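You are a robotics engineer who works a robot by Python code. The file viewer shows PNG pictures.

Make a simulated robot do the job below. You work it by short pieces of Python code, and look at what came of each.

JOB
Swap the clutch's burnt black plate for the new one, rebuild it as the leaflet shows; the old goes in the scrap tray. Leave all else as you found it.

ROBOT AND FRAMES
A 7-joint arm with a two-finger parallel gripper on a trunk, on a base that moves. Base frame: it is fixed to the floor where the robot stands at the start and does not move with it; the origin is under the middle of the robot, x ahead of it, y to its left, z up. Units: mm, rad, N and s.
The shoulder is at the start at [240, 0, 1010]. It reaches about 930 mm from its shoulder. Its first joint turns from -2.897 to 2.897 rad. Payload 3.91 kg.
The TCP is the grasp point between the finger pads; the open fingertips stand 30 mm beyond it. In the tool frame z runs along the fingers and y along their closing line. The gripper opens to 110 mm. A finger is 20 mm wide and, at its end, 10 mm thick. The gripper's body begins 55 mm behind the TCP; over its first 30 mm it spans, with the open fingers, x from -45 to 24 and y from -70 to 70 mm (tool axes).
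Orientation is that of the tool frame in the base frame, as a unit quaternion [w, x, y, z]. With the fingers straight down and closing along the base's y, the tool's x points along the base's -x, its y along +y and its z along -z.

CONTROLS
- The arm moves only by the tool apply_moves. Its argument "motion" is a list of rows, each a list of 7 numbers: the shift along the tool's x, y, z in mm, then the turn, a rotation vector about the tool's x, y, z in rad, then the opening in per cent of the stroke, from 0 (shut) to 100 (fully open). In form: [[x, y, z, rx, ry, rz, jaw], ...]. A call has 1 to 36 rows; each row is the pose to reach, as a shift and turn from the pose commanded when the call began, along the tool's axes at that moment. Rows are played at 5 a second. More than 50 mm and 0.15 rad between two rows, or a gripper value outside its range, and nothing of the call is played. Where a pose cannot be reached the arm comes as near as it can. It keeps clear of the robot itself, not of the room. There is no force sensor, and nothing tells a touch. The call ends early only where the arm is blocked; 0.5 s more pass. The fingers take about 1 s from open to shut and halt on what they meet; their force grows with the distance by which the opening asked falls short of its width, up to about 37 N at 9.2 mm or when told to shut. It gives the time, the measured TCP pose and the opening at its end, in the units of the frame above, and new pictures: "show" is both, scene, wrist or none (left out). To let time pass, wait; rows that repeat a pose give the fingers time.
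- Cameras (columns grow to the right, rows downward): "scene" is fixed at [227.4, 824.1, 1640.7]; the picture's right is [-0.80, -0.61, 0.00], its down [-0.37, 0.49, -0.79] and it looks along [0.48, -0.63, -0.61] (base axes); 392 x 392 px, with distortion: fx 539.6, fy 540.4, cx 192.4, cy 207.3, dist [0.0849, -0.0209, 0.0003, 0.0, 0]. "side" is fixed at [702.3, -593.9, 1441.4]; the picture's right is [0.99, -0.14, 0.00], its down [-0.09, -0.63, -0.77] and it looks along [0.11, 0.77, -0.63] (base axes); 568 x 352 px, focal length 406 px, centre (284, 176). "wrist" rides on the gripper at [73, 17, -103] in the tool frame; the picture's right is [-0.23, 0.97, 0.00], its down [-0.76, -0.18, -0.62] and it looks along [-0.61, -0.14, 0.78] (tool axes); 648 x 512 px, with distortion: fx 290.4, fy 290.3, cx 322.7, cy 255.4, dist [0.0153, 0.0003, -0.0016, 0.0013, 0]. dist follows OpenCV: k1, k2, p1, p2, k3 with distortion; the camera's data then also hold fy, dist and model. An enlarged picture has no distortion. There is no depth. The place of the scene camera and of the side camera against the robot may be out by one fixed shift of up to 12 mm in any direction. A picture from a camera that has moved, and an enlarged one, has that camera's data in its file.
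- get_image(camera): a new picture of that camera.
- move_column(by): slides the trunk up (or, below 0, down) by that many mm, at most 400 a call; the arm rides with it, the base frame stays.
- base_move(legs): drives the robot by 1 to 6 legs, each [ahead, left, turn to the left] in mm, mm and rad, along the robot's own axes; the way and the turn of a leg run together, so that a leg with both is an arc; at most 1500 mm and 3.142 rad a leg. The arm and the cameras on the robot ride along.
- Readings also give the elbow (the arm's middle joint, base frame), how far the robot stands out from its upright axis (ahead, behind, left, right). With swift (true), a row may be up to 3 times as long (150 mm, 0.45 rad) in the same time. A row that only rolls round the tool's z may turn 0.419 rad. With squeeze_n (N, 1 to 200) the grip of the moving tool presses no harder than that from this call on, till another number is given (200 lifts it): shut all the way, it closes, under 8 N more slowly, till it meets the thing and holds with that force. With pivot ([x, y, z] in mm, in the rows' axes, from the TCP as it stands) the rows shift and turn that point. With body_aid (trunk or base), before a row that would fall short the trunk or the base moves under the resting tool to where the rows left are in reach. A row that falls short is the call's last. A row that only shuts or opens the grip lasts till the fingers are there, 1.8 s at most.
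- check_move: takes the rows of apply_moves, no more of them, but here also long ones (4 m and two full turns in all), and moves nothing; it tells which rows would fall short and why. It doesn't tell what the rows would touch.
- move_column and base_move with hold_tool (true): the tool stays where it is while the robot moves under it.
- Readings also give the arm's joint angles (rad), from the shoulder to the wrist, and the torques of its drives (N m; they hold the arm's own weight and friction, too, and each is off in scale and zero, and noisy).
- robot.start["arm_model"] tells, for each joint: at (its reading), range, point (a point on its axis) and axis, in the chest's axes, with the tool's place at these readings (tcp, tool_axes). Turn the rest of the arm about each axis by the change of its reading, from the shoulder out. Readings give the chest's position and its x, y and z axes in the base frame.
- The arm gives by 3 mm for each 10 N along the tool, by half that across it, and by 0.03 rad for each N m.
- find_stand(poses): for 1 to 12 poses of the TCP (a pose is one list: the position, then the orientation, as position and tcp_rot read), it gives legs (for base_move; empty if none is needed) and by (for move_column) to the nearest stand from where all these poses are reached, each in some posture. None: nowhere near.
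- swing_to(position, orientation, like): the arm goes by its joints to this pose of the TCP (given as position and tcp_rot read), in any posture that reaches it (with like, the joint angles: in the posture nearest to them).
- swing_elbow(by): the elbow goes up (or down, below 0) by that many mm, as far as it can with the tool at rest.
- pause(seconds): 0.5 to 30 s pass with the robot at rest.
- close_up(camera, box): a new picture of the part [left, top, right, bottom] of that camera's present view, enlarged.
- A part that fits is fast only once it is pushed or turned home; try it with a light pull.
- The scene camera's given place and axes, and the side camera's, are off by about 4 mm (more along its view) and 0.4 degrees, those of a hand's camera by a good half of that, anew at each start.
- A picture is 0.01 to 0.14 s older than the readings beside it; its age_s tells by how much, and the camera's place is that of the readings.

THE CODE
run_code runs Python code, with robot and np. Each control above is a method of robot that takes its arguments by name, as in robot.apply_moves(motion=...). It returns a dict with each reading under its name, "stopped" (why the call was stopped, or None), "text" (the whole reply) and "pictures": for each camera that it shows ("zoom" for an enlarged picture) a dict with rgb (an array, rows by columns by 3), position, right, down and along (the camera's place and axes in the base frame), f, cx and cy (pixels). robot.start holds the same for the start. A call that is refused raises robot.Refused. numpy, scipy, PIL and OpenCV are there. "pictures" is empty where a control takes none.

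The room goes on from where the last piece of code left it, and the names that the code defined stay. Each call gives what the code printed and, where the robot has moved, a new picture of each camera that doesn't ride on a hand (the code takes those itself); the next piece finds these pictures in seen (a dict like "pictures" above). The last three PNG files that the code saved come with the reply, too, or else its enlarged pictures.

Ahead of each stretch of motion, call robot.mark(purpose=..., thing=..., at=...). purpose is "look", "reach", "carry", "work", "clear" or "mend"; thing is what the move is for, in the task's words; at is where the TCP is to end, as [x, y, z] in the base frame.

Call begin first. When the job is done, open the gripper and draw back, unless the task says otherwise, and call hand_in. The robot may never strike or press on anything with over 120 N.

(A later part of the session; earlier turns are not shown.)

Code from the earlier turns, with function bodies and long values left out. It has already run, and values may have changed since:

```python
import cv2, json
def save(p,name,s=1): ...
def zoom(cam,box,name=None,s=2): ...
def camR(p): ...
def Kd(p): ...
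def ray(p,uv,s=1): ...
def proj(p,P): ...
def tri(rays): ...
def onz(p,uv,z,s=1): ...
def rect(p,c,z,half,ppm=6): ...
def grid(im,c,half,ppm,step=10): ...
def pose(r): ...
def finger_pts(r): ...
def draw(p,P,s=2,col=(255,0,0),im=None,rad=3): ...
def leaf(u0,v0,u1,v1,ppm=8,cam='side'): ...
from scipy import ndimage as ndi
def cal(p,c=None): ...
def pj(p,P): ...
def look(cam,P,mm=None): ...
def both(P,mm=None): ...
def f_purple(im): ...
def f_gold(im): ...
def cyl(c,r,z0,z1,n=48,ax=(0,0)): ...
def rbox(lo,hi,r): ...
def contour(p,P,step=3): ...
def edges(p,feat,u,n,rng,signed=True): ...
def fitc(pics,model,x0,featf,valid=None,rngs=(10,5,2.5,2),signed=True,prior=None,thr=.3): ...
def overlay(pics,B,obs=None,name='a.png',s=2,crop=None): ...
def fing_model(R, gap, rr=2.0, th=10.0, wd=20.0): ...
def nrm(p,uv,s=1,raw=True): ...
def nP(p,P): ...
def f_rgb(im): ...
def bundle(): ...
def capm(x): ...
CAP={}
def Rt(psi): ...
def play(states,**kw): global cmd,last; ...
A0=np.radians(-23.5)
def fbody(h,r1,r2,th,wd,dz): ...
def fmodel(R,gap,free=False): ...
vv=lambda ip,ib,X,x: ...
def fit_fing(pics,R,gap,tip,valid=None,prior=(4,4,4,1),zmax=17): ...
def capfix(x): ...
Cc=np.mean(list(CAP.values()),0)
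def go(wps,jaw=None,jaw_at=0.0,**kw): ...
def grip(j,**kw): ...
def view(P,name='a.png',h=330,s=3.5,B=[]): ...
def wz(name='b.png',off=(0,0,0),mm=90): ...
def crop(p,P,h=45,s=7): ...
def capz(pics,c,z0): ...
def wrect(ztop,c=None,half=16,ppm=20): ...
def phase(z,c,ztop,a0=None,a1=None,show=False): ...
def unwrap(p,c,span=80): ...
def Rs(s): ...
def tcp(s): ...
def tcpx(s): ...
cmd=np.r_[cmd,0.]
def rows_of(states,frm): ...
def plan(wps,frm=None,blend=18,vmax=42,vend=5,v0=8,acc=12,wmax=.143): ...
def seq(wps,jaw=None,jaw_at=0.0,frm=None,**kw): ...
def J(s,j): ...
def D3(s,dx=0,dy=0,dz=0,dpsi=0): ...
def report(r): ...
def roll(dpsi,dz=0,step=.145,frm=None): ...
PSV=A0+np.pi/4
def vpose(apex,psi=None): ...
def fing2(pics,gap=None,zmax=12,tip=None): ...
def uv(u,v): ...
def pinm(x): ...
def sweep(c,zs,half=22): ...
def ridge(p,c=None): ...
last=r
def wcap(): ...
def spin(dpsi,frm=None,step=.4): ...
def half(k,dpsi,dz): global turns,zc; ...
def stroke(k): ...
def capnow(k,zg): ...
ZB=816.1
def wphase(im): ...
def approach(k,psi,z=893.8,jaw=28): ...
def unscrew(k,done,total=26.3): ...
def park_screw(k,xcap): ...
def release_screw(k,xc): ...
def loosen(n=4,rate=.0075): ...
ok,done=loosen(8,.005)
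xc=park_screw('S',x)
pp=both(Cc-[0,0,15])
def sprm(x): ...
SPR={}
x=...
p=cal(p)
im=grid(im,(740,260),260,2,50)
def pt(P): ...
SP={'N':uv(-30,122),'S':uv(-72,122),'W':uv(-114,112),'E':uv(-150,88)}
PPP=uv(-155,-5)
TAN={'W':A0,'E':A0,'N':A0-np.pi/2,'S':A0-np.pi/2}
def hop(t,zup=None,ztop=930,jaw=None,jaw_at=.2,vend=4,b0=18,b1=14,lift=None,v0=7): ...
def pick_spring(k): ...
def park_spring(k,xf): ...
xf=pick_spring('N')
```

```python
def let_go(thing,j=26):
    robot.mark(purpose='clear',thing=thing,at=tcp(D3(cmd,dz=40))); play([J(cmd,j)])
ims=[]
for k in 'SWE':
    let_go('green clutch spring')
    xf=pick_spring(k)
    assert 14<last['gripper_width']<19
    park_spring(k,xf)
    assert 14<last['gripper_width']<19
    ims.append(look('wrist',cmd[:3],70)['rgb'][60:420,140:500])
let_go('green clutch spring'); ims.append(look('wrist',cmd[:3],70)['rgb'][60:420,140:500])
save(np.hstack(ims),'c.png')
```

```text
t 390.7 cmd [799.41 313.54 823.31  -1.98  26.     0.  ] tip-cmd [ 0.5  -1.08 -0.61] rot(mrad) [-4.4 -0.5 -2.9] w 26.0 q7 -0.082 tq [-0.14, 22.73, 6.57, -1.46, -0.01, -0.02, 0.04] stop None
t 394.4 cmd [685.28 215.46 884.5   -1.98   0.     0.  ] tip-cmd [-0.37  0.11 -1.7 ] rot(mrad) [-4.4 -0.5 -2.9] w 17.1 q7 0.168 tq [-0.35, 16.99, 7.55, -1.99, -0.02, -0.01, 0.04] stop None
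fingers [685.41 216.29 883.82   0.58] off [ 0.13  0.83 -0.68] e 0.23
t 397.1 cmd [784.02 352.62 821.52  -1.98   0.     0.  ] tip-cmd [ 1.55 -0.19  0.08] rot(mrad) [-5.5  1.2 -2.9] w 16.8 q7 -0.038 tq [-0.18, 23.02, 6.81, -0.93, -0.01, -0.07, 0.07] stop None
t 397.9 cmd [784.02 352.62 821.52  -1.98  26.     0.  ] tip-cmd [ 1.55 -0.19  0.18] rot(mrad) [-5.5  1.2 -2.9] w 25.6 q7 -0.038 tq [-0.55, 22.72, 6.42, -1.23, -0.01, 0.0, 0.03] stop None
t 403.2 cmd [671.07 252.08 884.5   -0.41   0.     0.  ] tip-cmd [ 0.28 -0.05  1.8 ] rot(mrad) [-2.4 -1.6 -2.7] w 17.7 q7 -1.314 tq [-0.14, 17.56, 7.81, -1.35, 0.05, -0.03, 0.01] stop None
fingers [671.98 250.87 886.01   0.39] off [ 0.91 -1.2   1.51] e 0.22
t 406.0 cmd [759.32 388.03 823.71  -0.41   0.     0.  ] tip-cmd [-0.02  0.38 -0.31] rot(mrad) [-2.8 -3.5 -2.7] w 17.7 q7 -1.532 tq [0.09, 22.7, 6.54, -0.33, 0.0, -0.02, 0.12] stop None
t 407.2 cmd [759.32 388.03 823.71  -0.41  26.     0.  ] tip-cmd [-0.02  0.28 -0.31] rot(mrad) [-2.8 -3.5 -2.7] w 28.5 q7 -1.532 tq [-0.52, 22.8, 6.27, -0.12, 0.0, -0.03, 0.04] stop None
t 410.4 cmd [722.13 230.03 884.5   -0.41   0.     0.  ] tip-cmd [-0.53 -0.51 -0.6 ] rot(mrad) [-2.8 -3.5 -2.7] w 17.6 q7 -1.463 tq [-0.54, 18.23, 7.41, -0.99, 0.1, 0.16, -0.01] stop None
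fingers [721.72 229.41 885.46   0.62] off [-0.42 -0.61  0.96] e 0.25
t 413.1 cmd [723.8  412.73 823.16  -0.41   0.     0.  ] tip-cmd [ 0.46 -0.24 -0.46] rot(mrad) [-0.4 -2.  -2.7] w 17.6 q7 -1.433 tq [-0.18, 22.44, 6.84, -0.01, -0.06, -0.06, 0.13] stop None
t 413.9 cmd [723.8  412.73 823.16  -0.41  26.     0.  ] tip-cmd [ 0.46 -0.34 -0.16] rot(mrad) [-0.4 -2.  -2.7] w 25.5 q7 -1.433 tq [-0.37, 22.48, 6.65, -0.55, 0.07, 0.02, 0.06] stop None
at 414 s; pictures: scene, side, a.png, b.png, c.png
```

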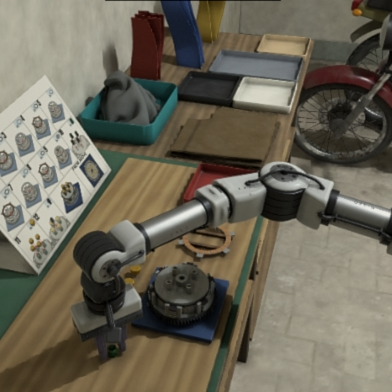

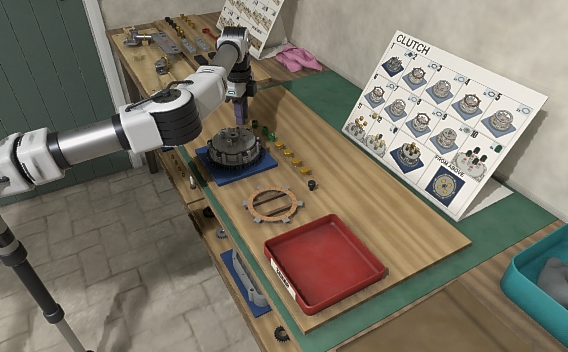

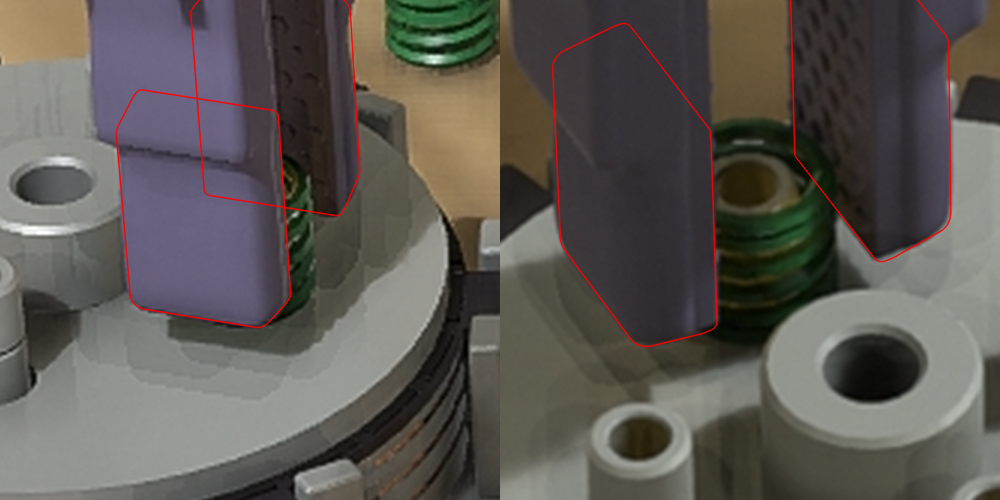

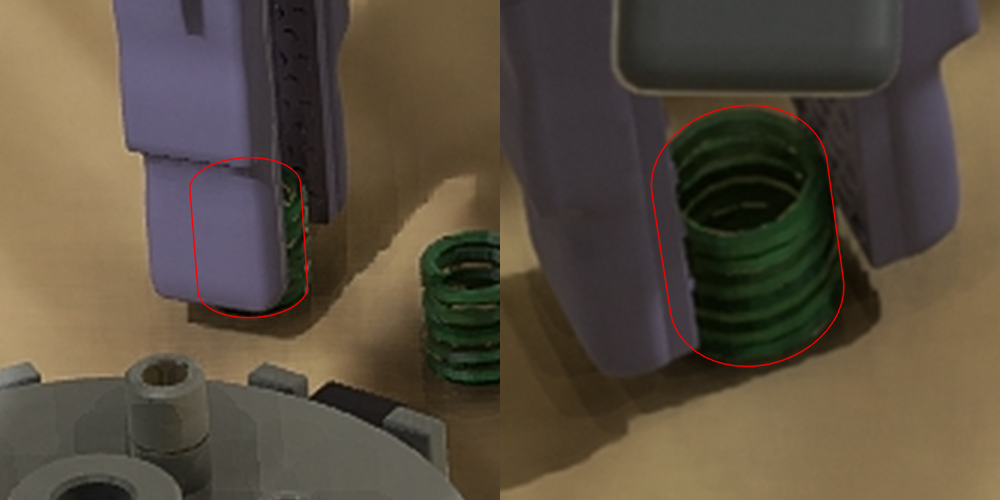

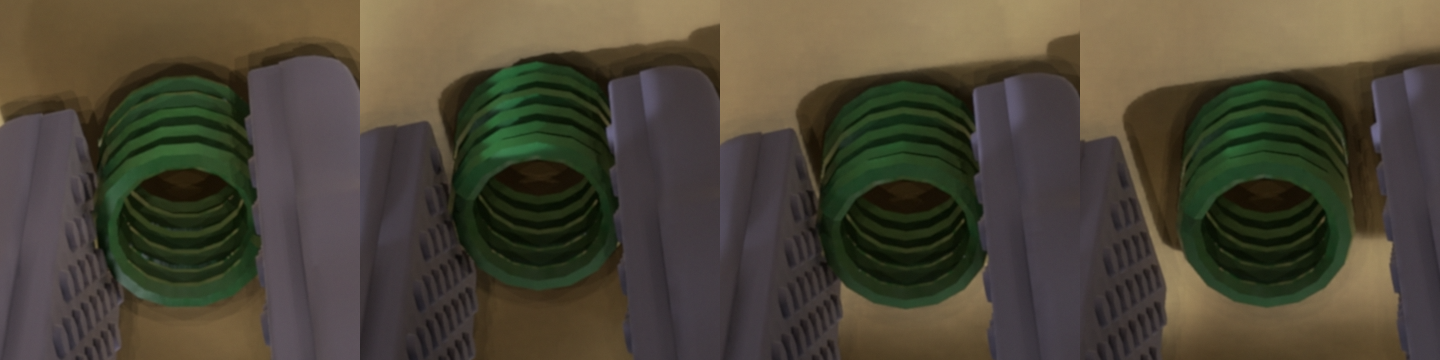

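```python
SPST={k:SP[k].copy() for k in SP}
pp=both(Cc-[0,0,18]); ppost=pp
def postm(x): return [cyl(x[:3],x[3],-9,0)]
POST={};Bs=[];ob=[]
for k in 'WNES':
    x,obs,e=fitc(pp,postm,[*CAP[k][:2],894,5.2],f_rgb,lambda ip,ib,X,x:X[:,2]>x[2]-8,rngs=(4,3,2,1.5),signed=False,thr=.2,prior=[1,1,2,.5]); POST[k]=x; print(k,x,x[:2]-CAP[k][:2],e); Bs+=postm(x); ob+=obs
x,obs,e=fitc(pp,capm,[Cc[0],Cc[1],876.5,53.1,4.2],f_rgb,rngs=(3,2,1.5),signed=False,thr=.2); print('pp',x,e); PP0=x
overlay(pp,Bs+capm(x),ob,'a.png',3.2,(Cc-[0,0,20],340))
PSB=PSV-np.pi/2
t=[Cc[0]-.1,Cc[1]+.1,878.8,PSB]
robot.mark(purpose='reach',thing='pressure plate, by its boss',at=tcp(t))
st=hop(t,ztop=925,b0=30,b1=16,jaw=34,jaw_at=.35,vend=3); play(st+[J(st[-1],0)],squeeze_n=200)
pp=both(cmd[:3]); xf,obs,B=fing2(pp); overlay(pp,B,None,'b.png',2.2,(cmd[:3],340)); z=wz('c.png',mm=140); xf_pp=xf
```

```text
W [671.23 251.8  893.39   5.62] [-0.14 -0.18] 0.15981835321011317
N [707.8  266.6  891.83   5.62] [-0.4  0.2] 0.41828425358552535
E [722.5  229.85 893.61   5.46] [ 0.07 -0.08] 0.1809221756120567
S [685.43 215.87 892.92   5.62] [-0.15  0.51] 0.23779229014022385
pp [696.84 240.75 876.88  53.02   4.62] 0.23456617157091242
t 417.6 cmd [696.79 241.02 878.8   -1.2    0.     0.  ] tip-cmd [-0.51  0.7   0.5 ] rot(mrad) [ 0.5 -2.8 -5.4] w 23.4 q7 -0.609 tq [-0.31, 17.73, 7.69, -1.65, 0.02, -0.06, 0.04] stop None
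fingers [696.82 240.33 880.82   0.59] off [ 0.03 -0.69  2.02] e 0.24
at 418 s; pictures: scene, side, a.png, b.png, c.png
```

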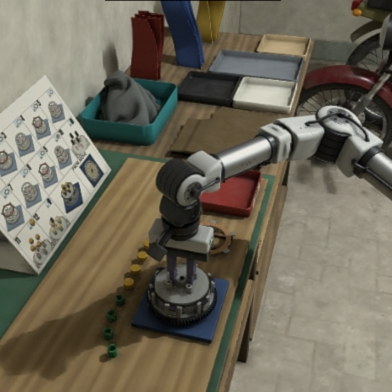

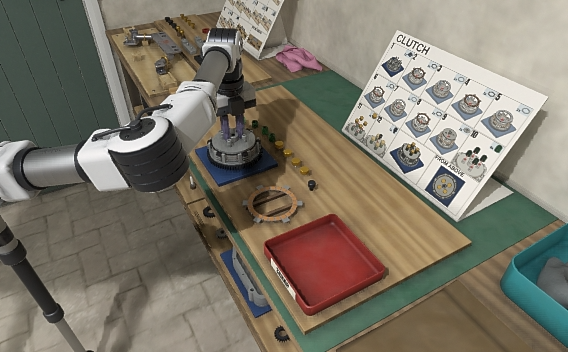

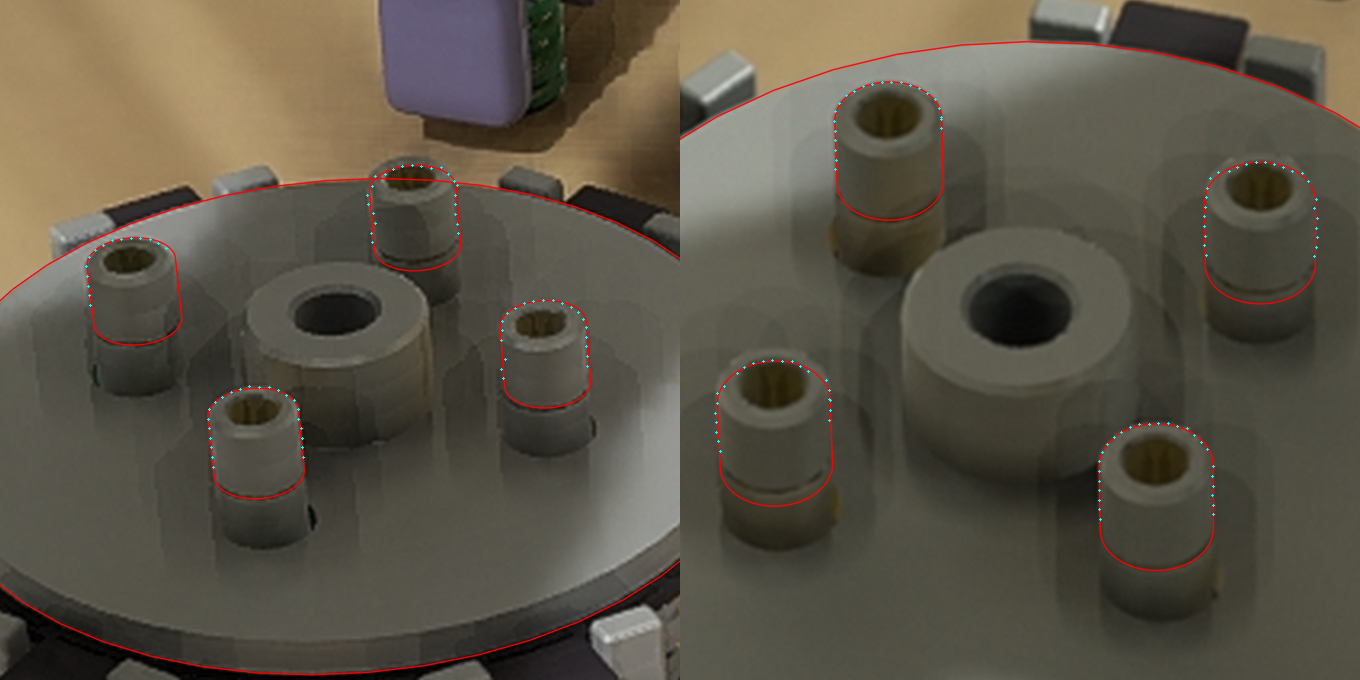

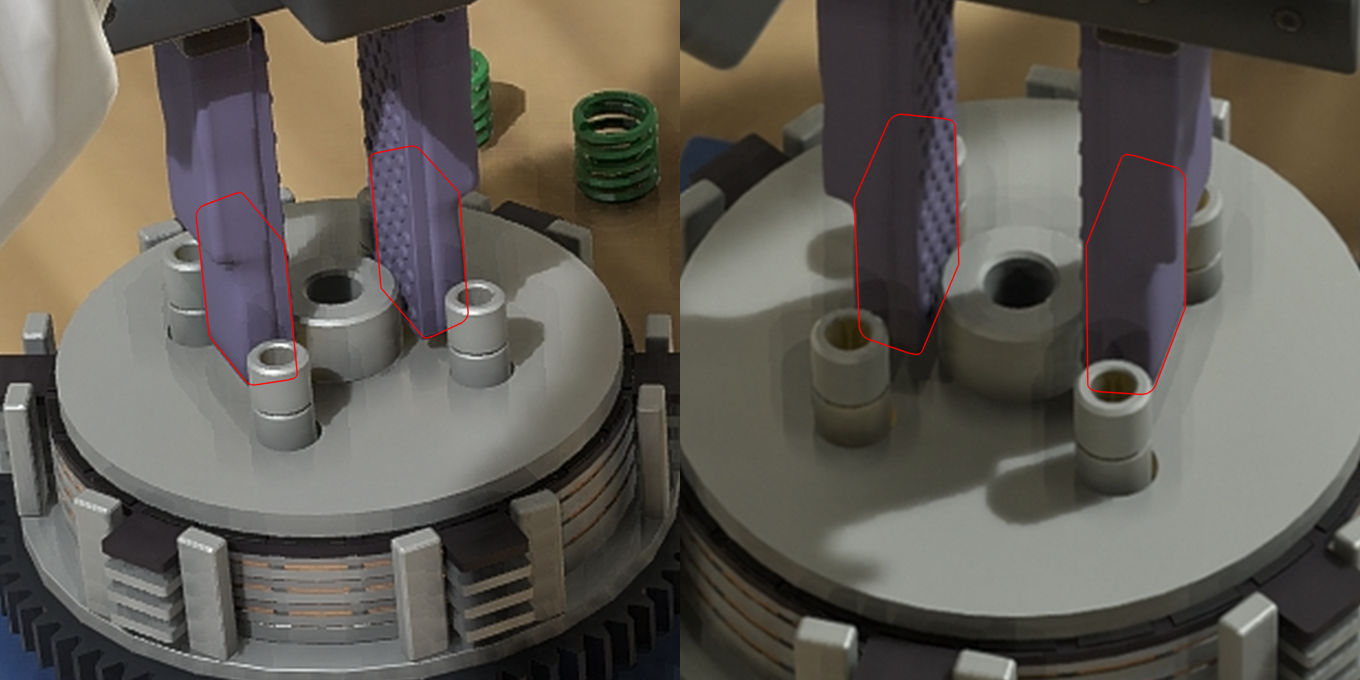

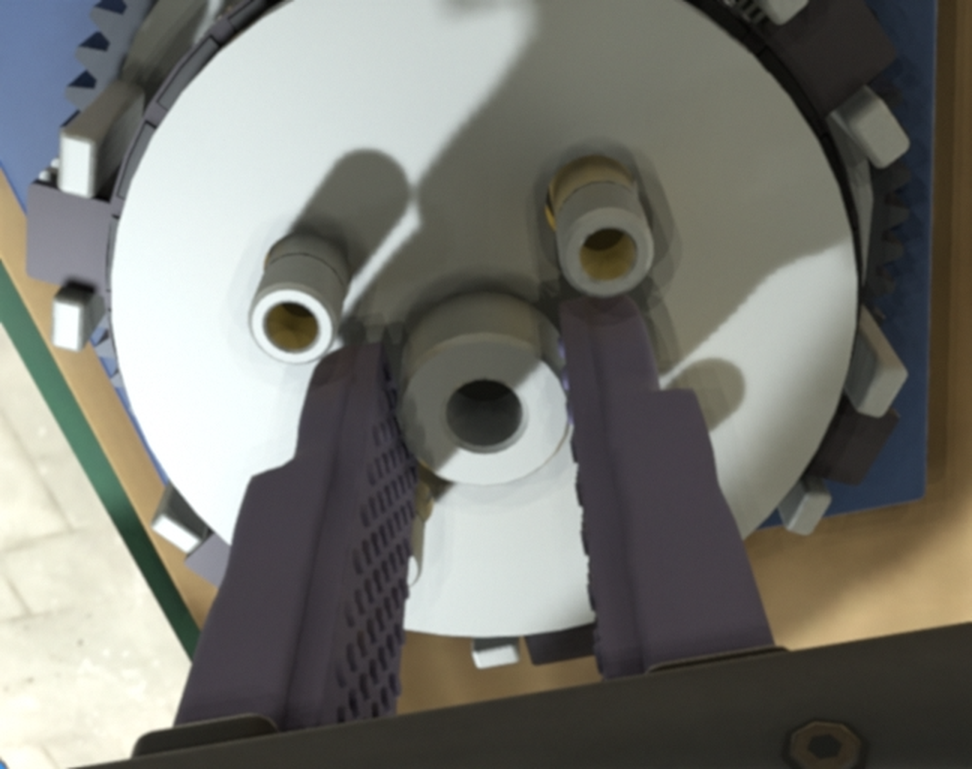

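```python
PPCMD=cmd.copy(); zpp0=look('wrist',cmd[:3],140)
t=D3(cmd,dz=32); robot.mark(purpose='carry',thing='pressure plate, off its posts',at=tcp(t))
play(seq([t[:4]],v0=3,acc=1.5,vend=5,vmax=10))
pp=both(cmd[:3]-[0,0,15]); xf,obs,B=fing2(pp)
x,obs,e=fitc(pp,lambda x:[cyl(x[:3],53.02,-4.6,0,ax=x[3:5]*.01)],[xf[0],xf[1],xf[2]-4,0,0],f_rgb,rngs=(5,3,2,1.5),signed=False,thr=.2); print('pp',x,e)
overlay(pp,[],None,'b.png',2.,(cmd[:3]-[0,0,20],340)); z=wz('c.png',mm=140)
```

```text
t 419.3 cmd [696.79 241.02 910.8   -1.2    0.     0.  ] tip-cmd [-1.36  1.53 -0.2 ] rot(mrad) [ 1.7 -1.1 -5.4] w 0.1 q7 -0.618 tq [0.27, 18.44, 7.51, -1.53, 0.12, 0.02, 0.08] stop None
fingers [697.49 241.4  911.45  -0.35] off [0.69 0.38 0.65] e 0.26
pp [697.03 241.81 908.71  -0.64   3.53] 0.4684221369874631
at 419 s; pictures: scene, side, b.png, c.png
```

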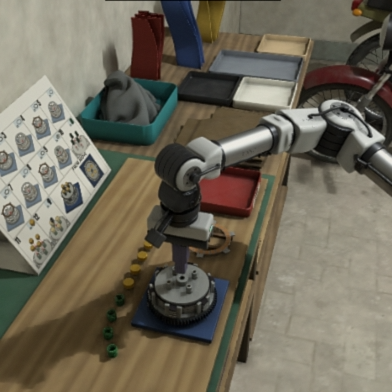

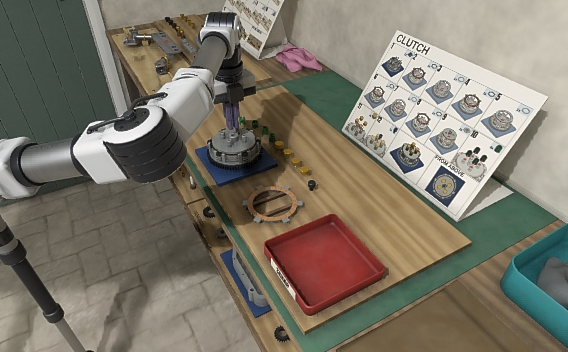

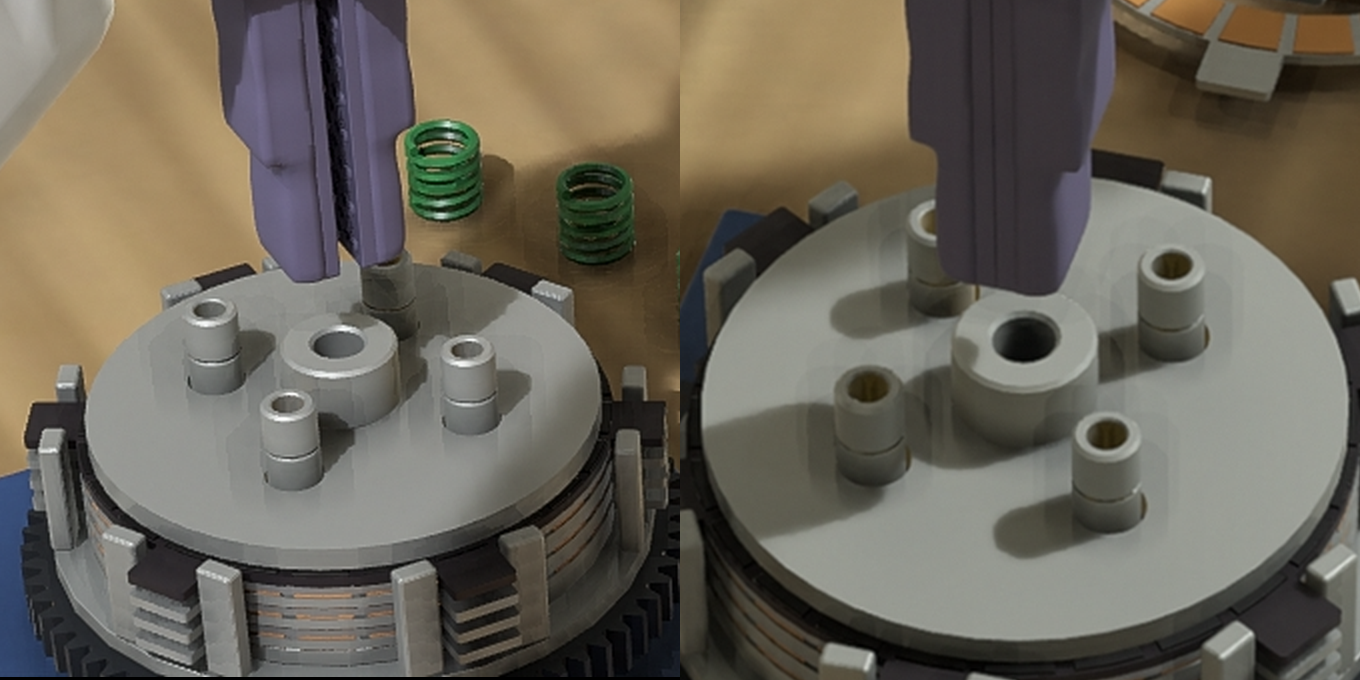

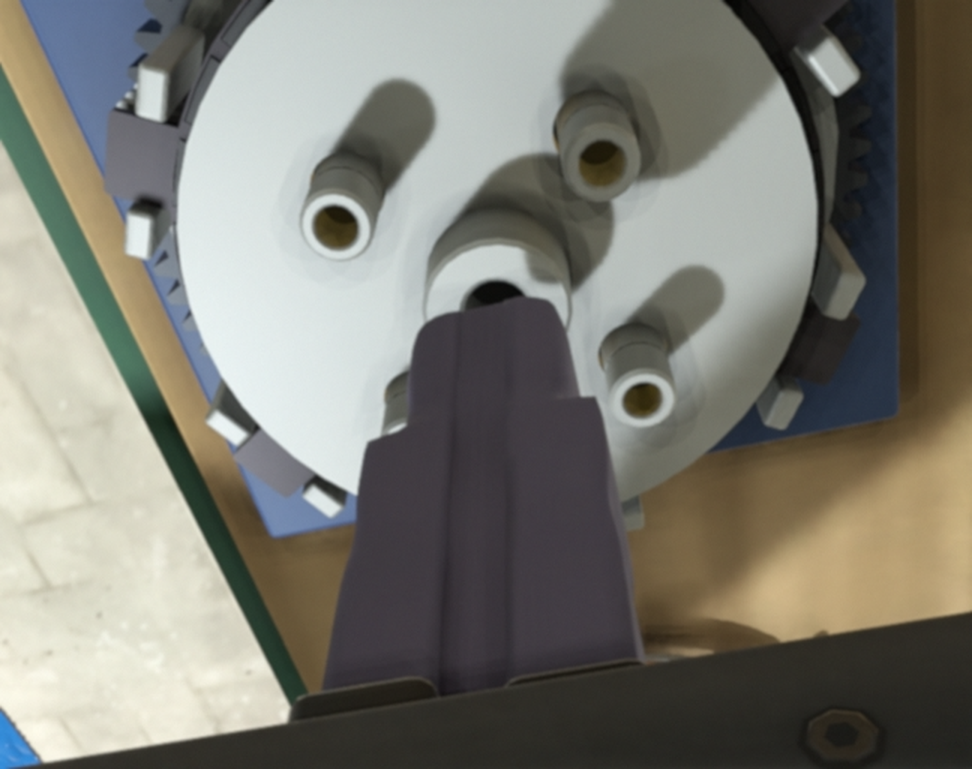

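```python
pq=both(Cc-[0,0,18])
x,obs,e=fitc(pq,capm,[Cc[0],Cc[1],876.5,53.1,4.2],f_rgb,rngs=(3,2,1.5),signed=False,thr=.2); print('pp',x,e,'was',PP0)
c=np.r_[Cc[:2],880]
save(np.vstack([np.hstack([crop(ppost[i],c,115,2.8)[130:520],crop(pq[i],c,115,2.8)[130:520]]) for i in(0,1)]),'a.png')
ims=[look('wrist',np.r_[CAP[k][:2],882],30)['rgb'] for k in 'WN']
save(np.hstack(ims),'b.png')
```

```text
pp [696.81 240.25 876.87  53.05   4.57] 0.22686757323139792 was [696.84 240.75 876.88  53.02   4.62]
at 419 s; pictures: a.png, b.png
```

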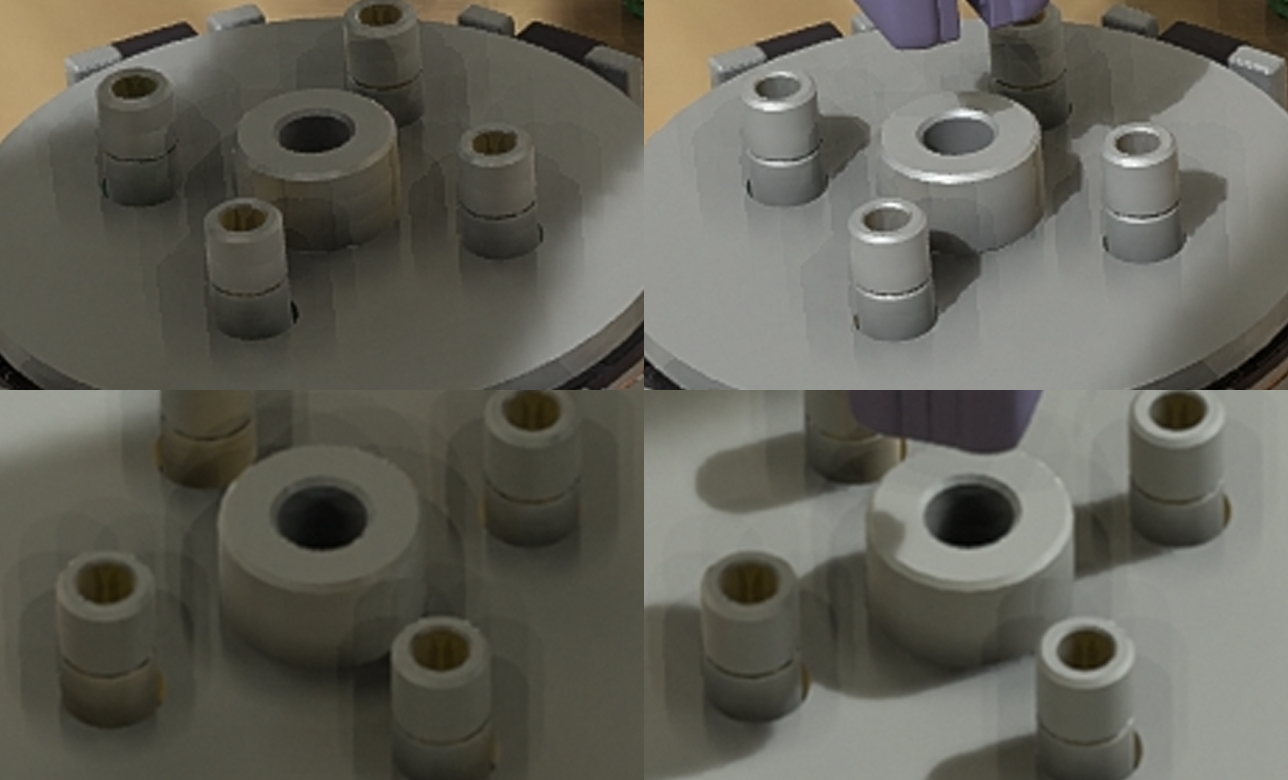

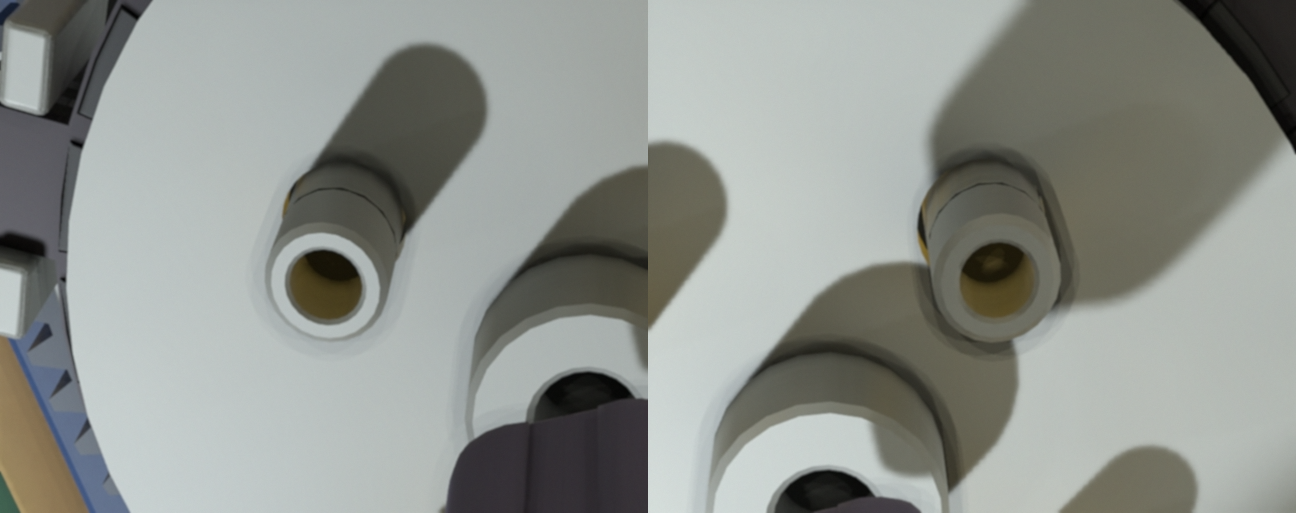

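```python
def ppfit(z,c=None,pics=None):
    c=Cc if c is None else c
    pics=both(np.r_[c[:2],z]) if pics is None else pics
    msk=[ndi.binary_dilation(ndi.gaussian_filter(f_purple(p['rgb']),1)>.06,iterations=3) for p in pics]
    def v(ip,ib,X,x):
        u=np.round(pj(pics[ip],X)).astype(int); H,W=msk[ip].shape
        return ~msk[ip][np.clip(u[:,1],0,H-1),np.clip(u[:,0],0,W-1)]
    m=lambda x:[cyl(x[:3],53.03,-4.6,0,n=96,ax=x[3:5]*.01)]
    x,obs,e=fitc(pics,m,[c[0],c[1],z,0,0],f_rgb,v,rngs=(5,3,2,1.5),signed=False,thr=.2)
    print('plate',x,'e %.2f'%e); return x,pics,m(x)
t=[Cc[0]-.1,Cc[1]+.1,877.8,PSB]
robot.mark(purpose='mend',thing='pressure plate, gripped again by its boss',at=tcp(t))
a=J(cmd,34); st=[a]+seq([t],frm=a,vend=3); play(st+[J(st[-1],0)],squeeze_n=200)
x,pics,B=ppfit(876.9); xf,obs,_=fing2(pics); z0=last['position'][2]
robot.mark(purpose='carry',thing='pressure plate, off its posts',at=tcp(D3(cmd,dz=5)))
play([D3(cmd,dz=d) for d in(1.5,3.2,5)]); print(last['position'][2]-z0)
x,pics,B=ppfit(876.9+max(0,last['position'][2]-z0)); xf,obs,_=fing2(pics,tip=np.r_[cmd[:2],xf[2]+last['position'][2]-z0])
overlay(pics,B,None,'b.png',2.,(x[:3],340)); z=wz('c.png',mm=140)
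```

```text
t 421.7 cmd [696.79 241.02 877.8   -1.2    0.     0.  ] tip-cmd [-0.99 -0.32  0.7 ] rot(mrad) [ 0.   0.  -5.4] w 23.4 q7 -0.607 tq [-0.03, 17.89, 7.78, -1.33, -0.04, 0.0, 0.07] stop None
plate [696.62 240.22 876.85  -0.04  -0.05] e 0.25
fingers [695.96 241.17 878.78   0.47] off [-0.84  0.15  0.98] e 0.19
t 422.6 cmd [696.79 241.02 882.8   -1.2    0.     0.  ] tip-cmd [-0.51  1.1  -0.9 ] rot(mrad) [ 0.5 -2.8 -5.4] w 23.0 q7 -0.607 tq [-0.51, 19.19, 8.32, -1.6, 0.04, 0.13, 0.02] stop None
3.3999999999999773
plate [696.72 240.29 880.5    0.14  -0.22] e 0.23
fingers [696.21 241.09 882.52   0.9 ] off [-0.58  0.07 -0.28] e 0.22
at 423 s; pictures: scene, side, b.png, c.png
```

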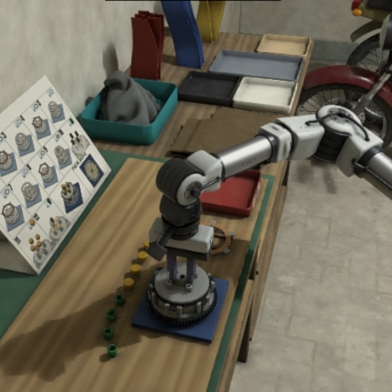

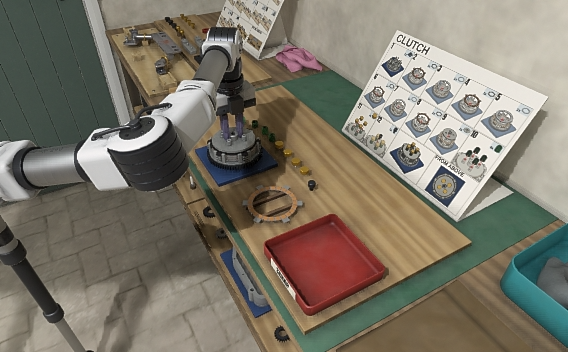

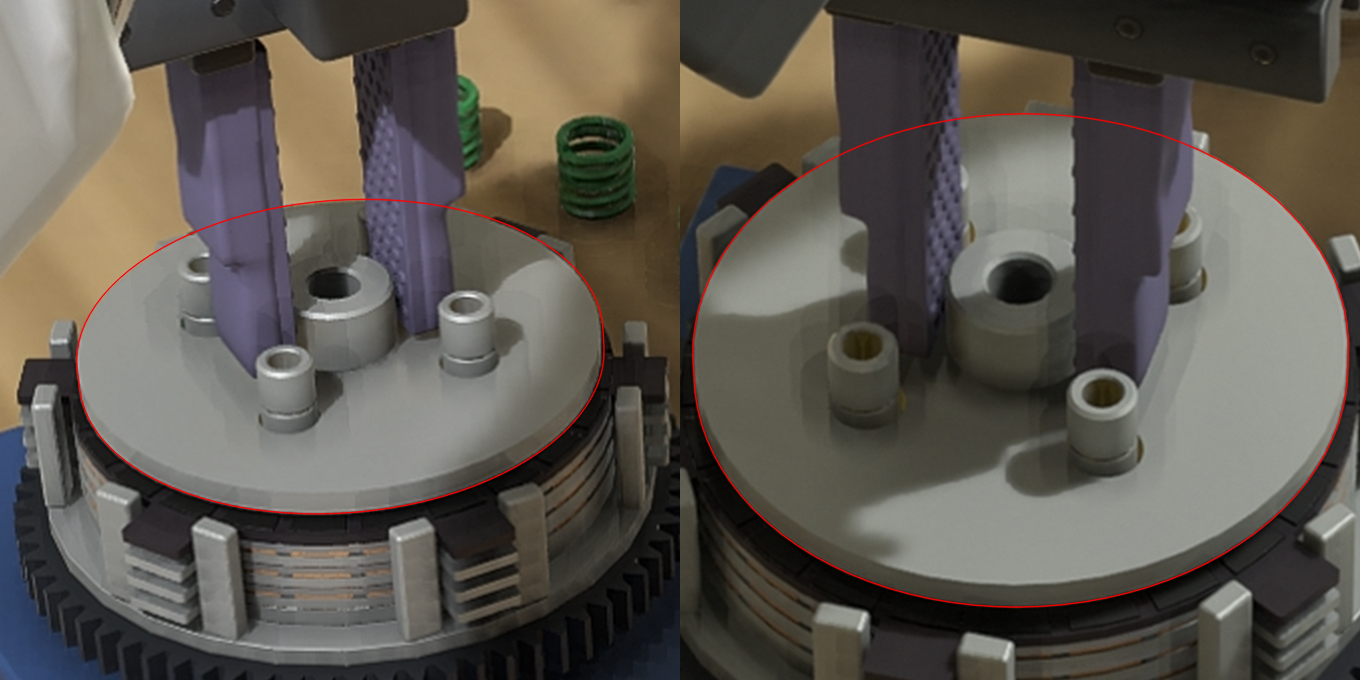

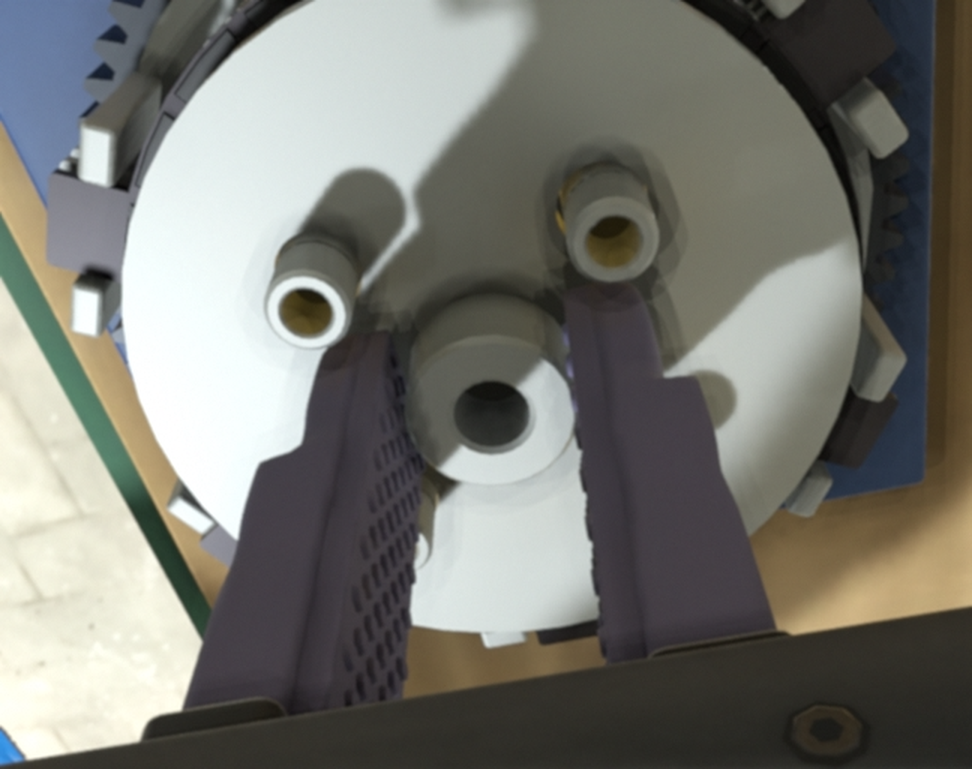

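```python
zp=x[2]
a=D3(cmd,dx=.35,dy=.6); play([a,D3(a,dz=2),D3(a,dz=4.5)])
x,pics,B=ppfit(zp+3.5); print('rise',x[2]-zp)
overlay(pics,B,None,'b.png',2.,(x[:3],340)); z=wz('c.png',mm=140)
```

```text
t 423.6 cmd [697.14 241.62 887.3   -1.2    0.     0.  ] tip-cmd [-1.71  0.83 -0.3 ] rot(mrad) [ 1.7 -1.1 -5.4] w 23.0 q7 -0.611 tq [-0.86, 18.14, 8.05, -1.35, -0.02, -0.07, 0.08] stop None
plate [697.37 241.01 885.42   0.06  -0.27] e 0.25
rise 4.910848112206054
at 424 s; pictures: scene, side, b.png, c.png
```

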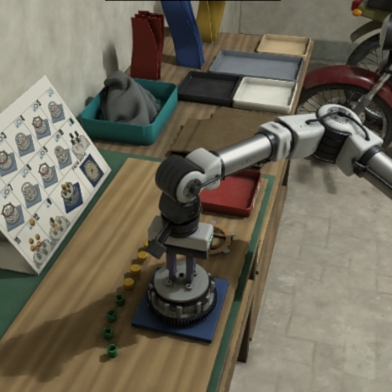

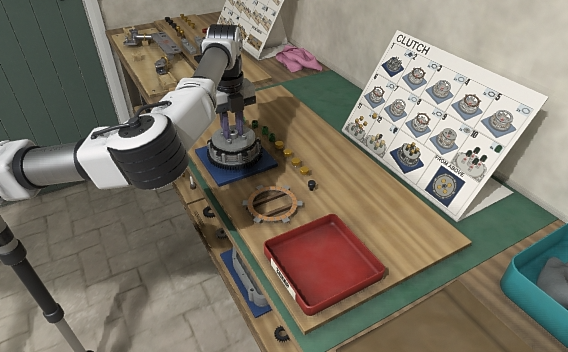

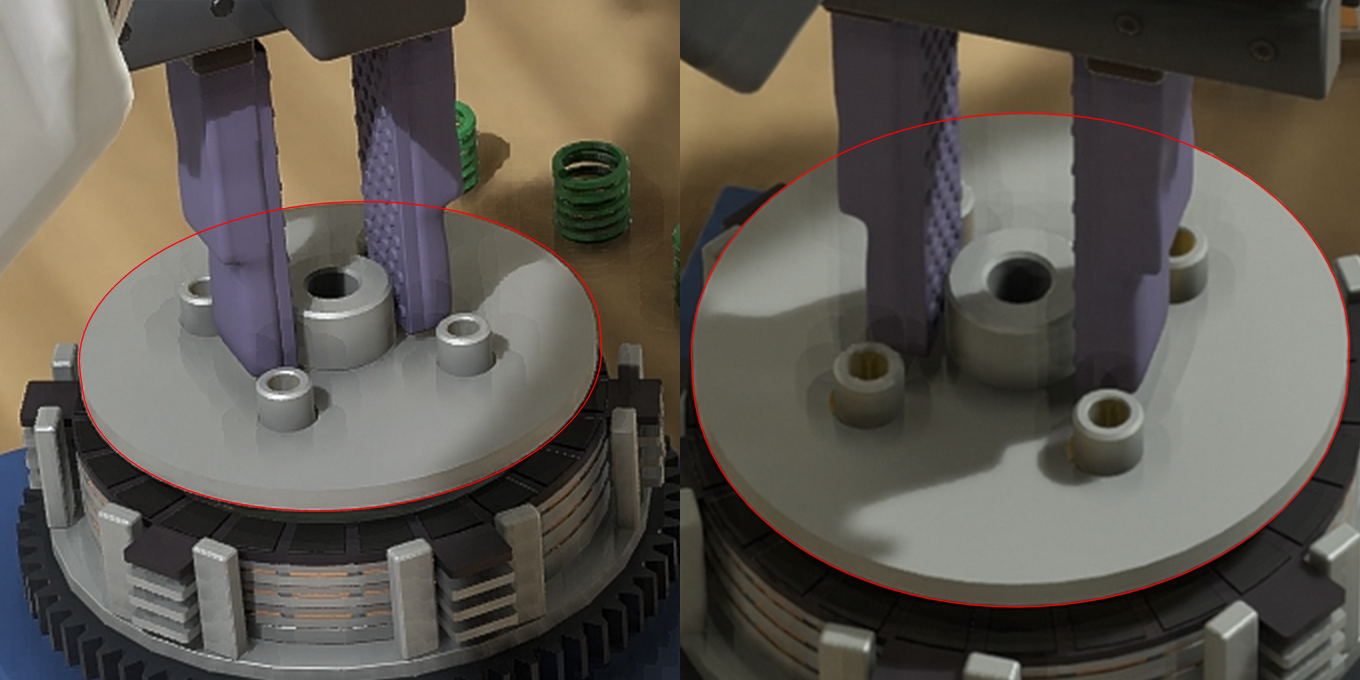

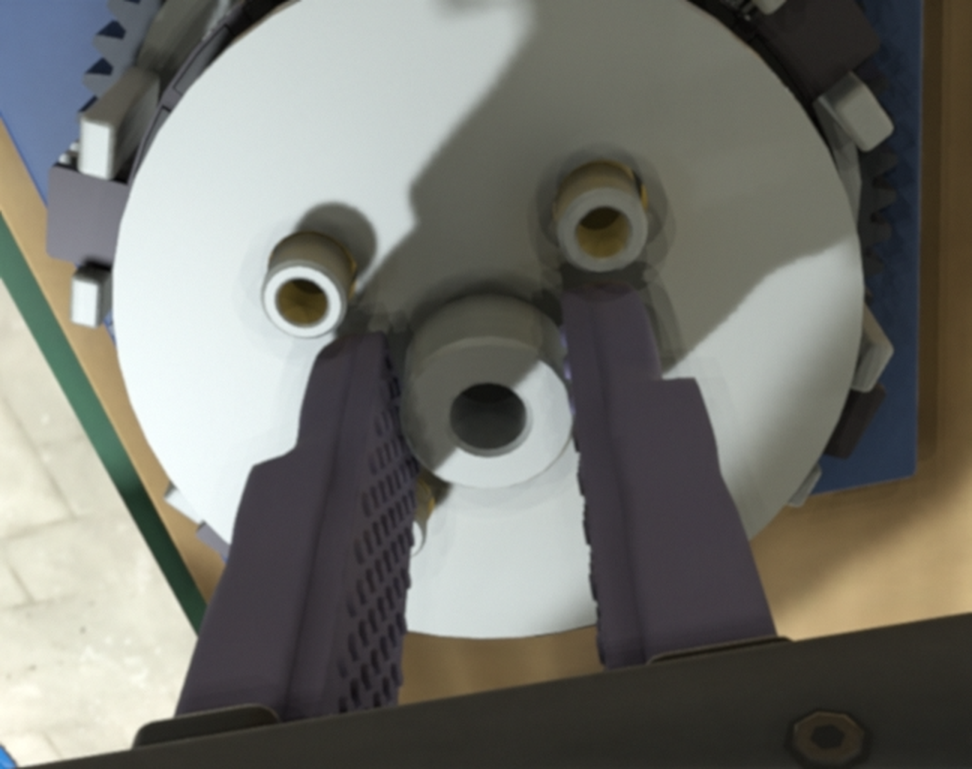

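```python
for dz,dx,dy in((6,-.3,-.25),(10,0,0)):
    zp=x[2]; play([D3(cmd,dx=dx,dy=dy,dz=dz*f) for f in(.3,.65,1)])
    x,pics,B=ppfit(zp+dz); print('rise',x[2]-zp)
    if x[2]-zp<dz-2 or last['gripper_width']<20: break
xf,obs,_=fing2(pics); PPREL=x[:3]-xf[:3]; print(PPREL)
overlay(pics,B,None,'b.png',2.,(x[:3],340)); zpp1=wz('c.png',mm=140); PPOUT=(cmd.copy(),x.copy())
```

```text
t 424.8 cmd [696.84 241.37 893.3   -1.2    0.     0.  ] tip-cmd [-0.16  1.05 -0.9 ] rot(mrad) [ 0.5 -2.8 -5.4] w 23.0 q7 -0.613 tq [-0.16, 19.11, 8.22, -1.69, 0.01, 0.04, -0.02] stop None
plate [697.01 240.45 891.73   0.07  -0.12] e 0.24
rise 6.311700871956987
t 425.7 cmd [696.84 241.37 903.3   -1.2    0.     0.  ] tip-cmd [ 0.14  0.95 -0.5 ] rot(mrad) [ 0.5 -2.8 -5.4] w 23.0 q7 -0.616 tq [-0.45, 18.28, 7.94, -1.61, 0.05, 0.03, 0.06] stop None
plate [696.88 240.45 902.03   0.01  -0.06] e 0.24
rise 10.306670239971822
fingers [696.45 241.28 904.     0.93] off [-0.39 -0.09  0.7 ] e 0.27
[ 0.43 -0.83 -1.97]
at 426 s; pictures: scene, side, b.png, c.png
```

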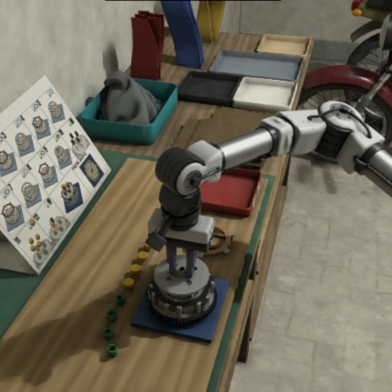

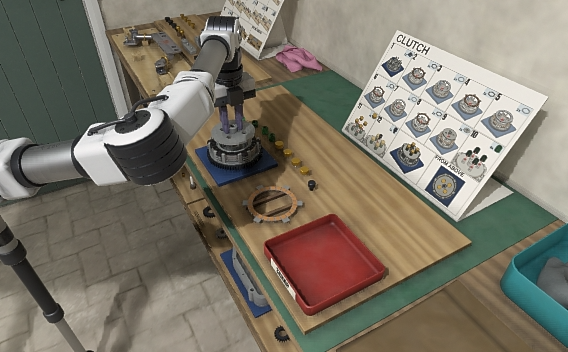

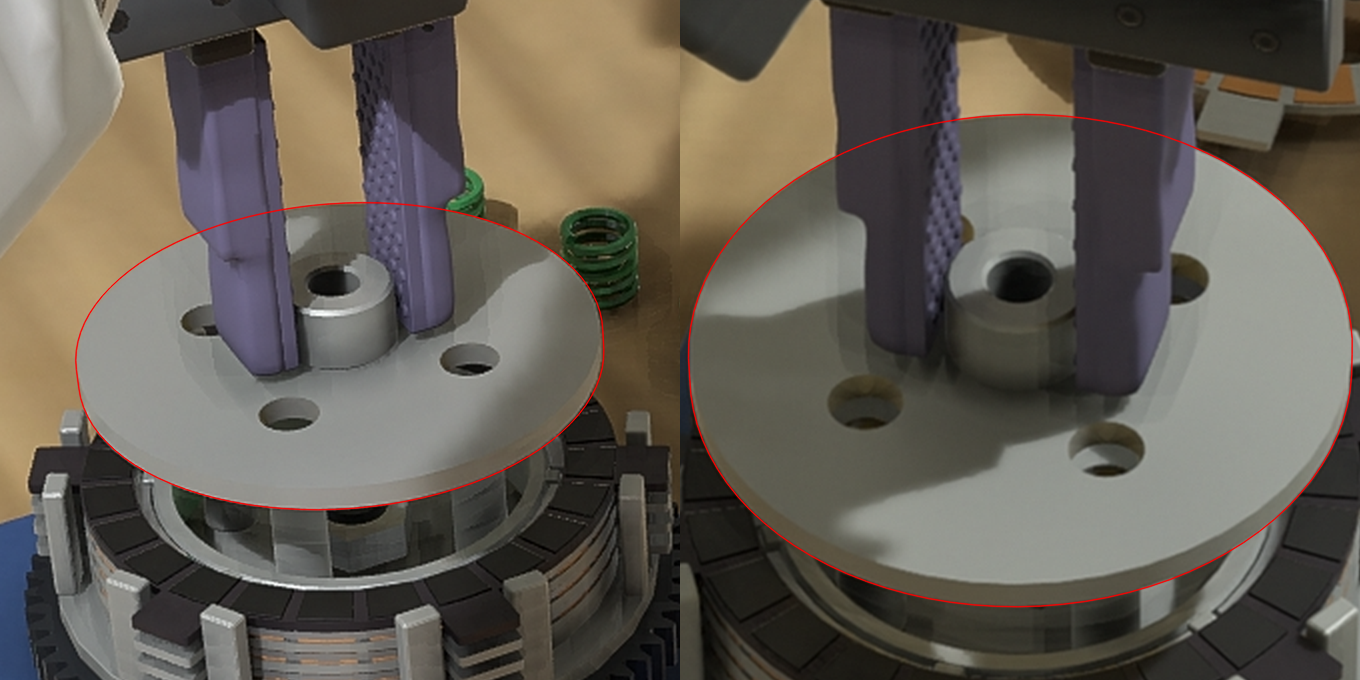

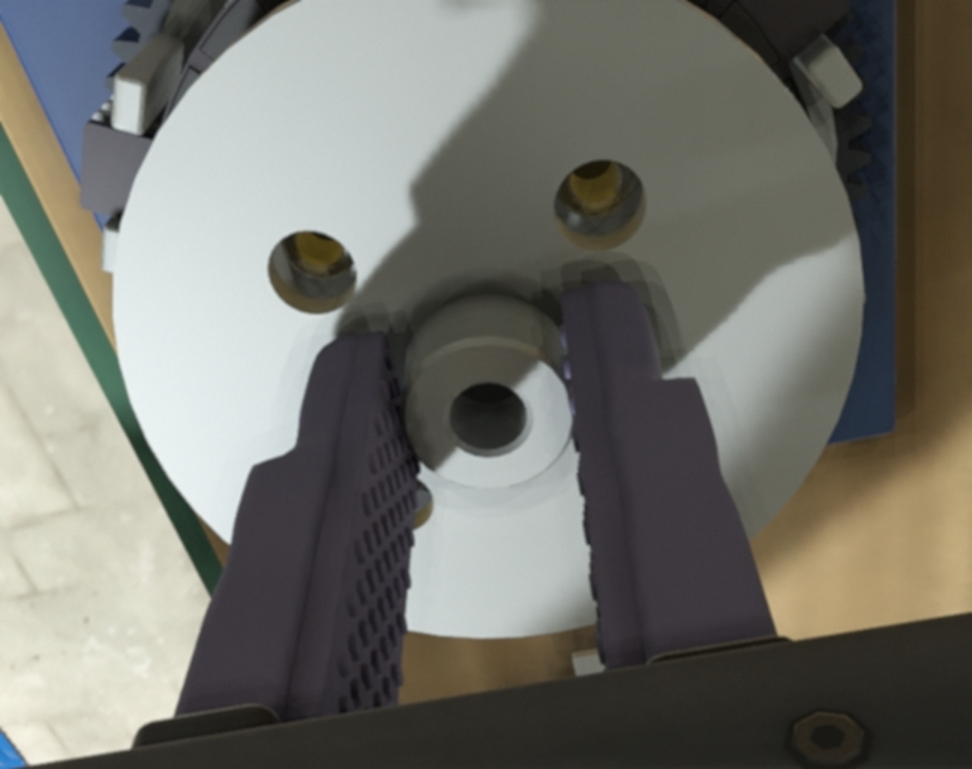

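```python
t=[*PPP,821.3,PSB]
robot.mark(purpose='carry',thing='pressure plate, to the board',at=tcp(t))
play(hop(t,zup=925,ztop=918,b0=10,b1=22,vend=1.5,v0=6))
pp=both(cmd[:3]); xf,obs,B=fing2(pp[1:],tip=cmd[:3]+[0,0,1]); overlay(pp,[cyl(np.r_[cmd[:2]+[0,-.9],ZB],53,0,4.5)],None,'a.png',2,(cmd[:3],330)); z=wz('c.png',mm=140)
pb=both(Cc-[0,0,35]); overlay(pb,[],None,'b.png',2.2,(Cc-[0,0,35],380))
```

```text
t 428.3 cmd [635.43 383.3  821.3   -1.2    0.     0.  ] tip-cmd [0.07 0.8  0.3 ] rot(mrad) [ 0.   0.  -5.4] w 23.0 q7 -0.382 tq [-0.16, 19.8, 8.01, -0.92, -0.03, -0.13, 0.09] stop None
fingers [616.35 404.15 860.6   -0.75] off [-19.09  20.85  39.3 ] e 0.18
at 428 s; pictures: scene, side, a.png, c.png, b.png
```

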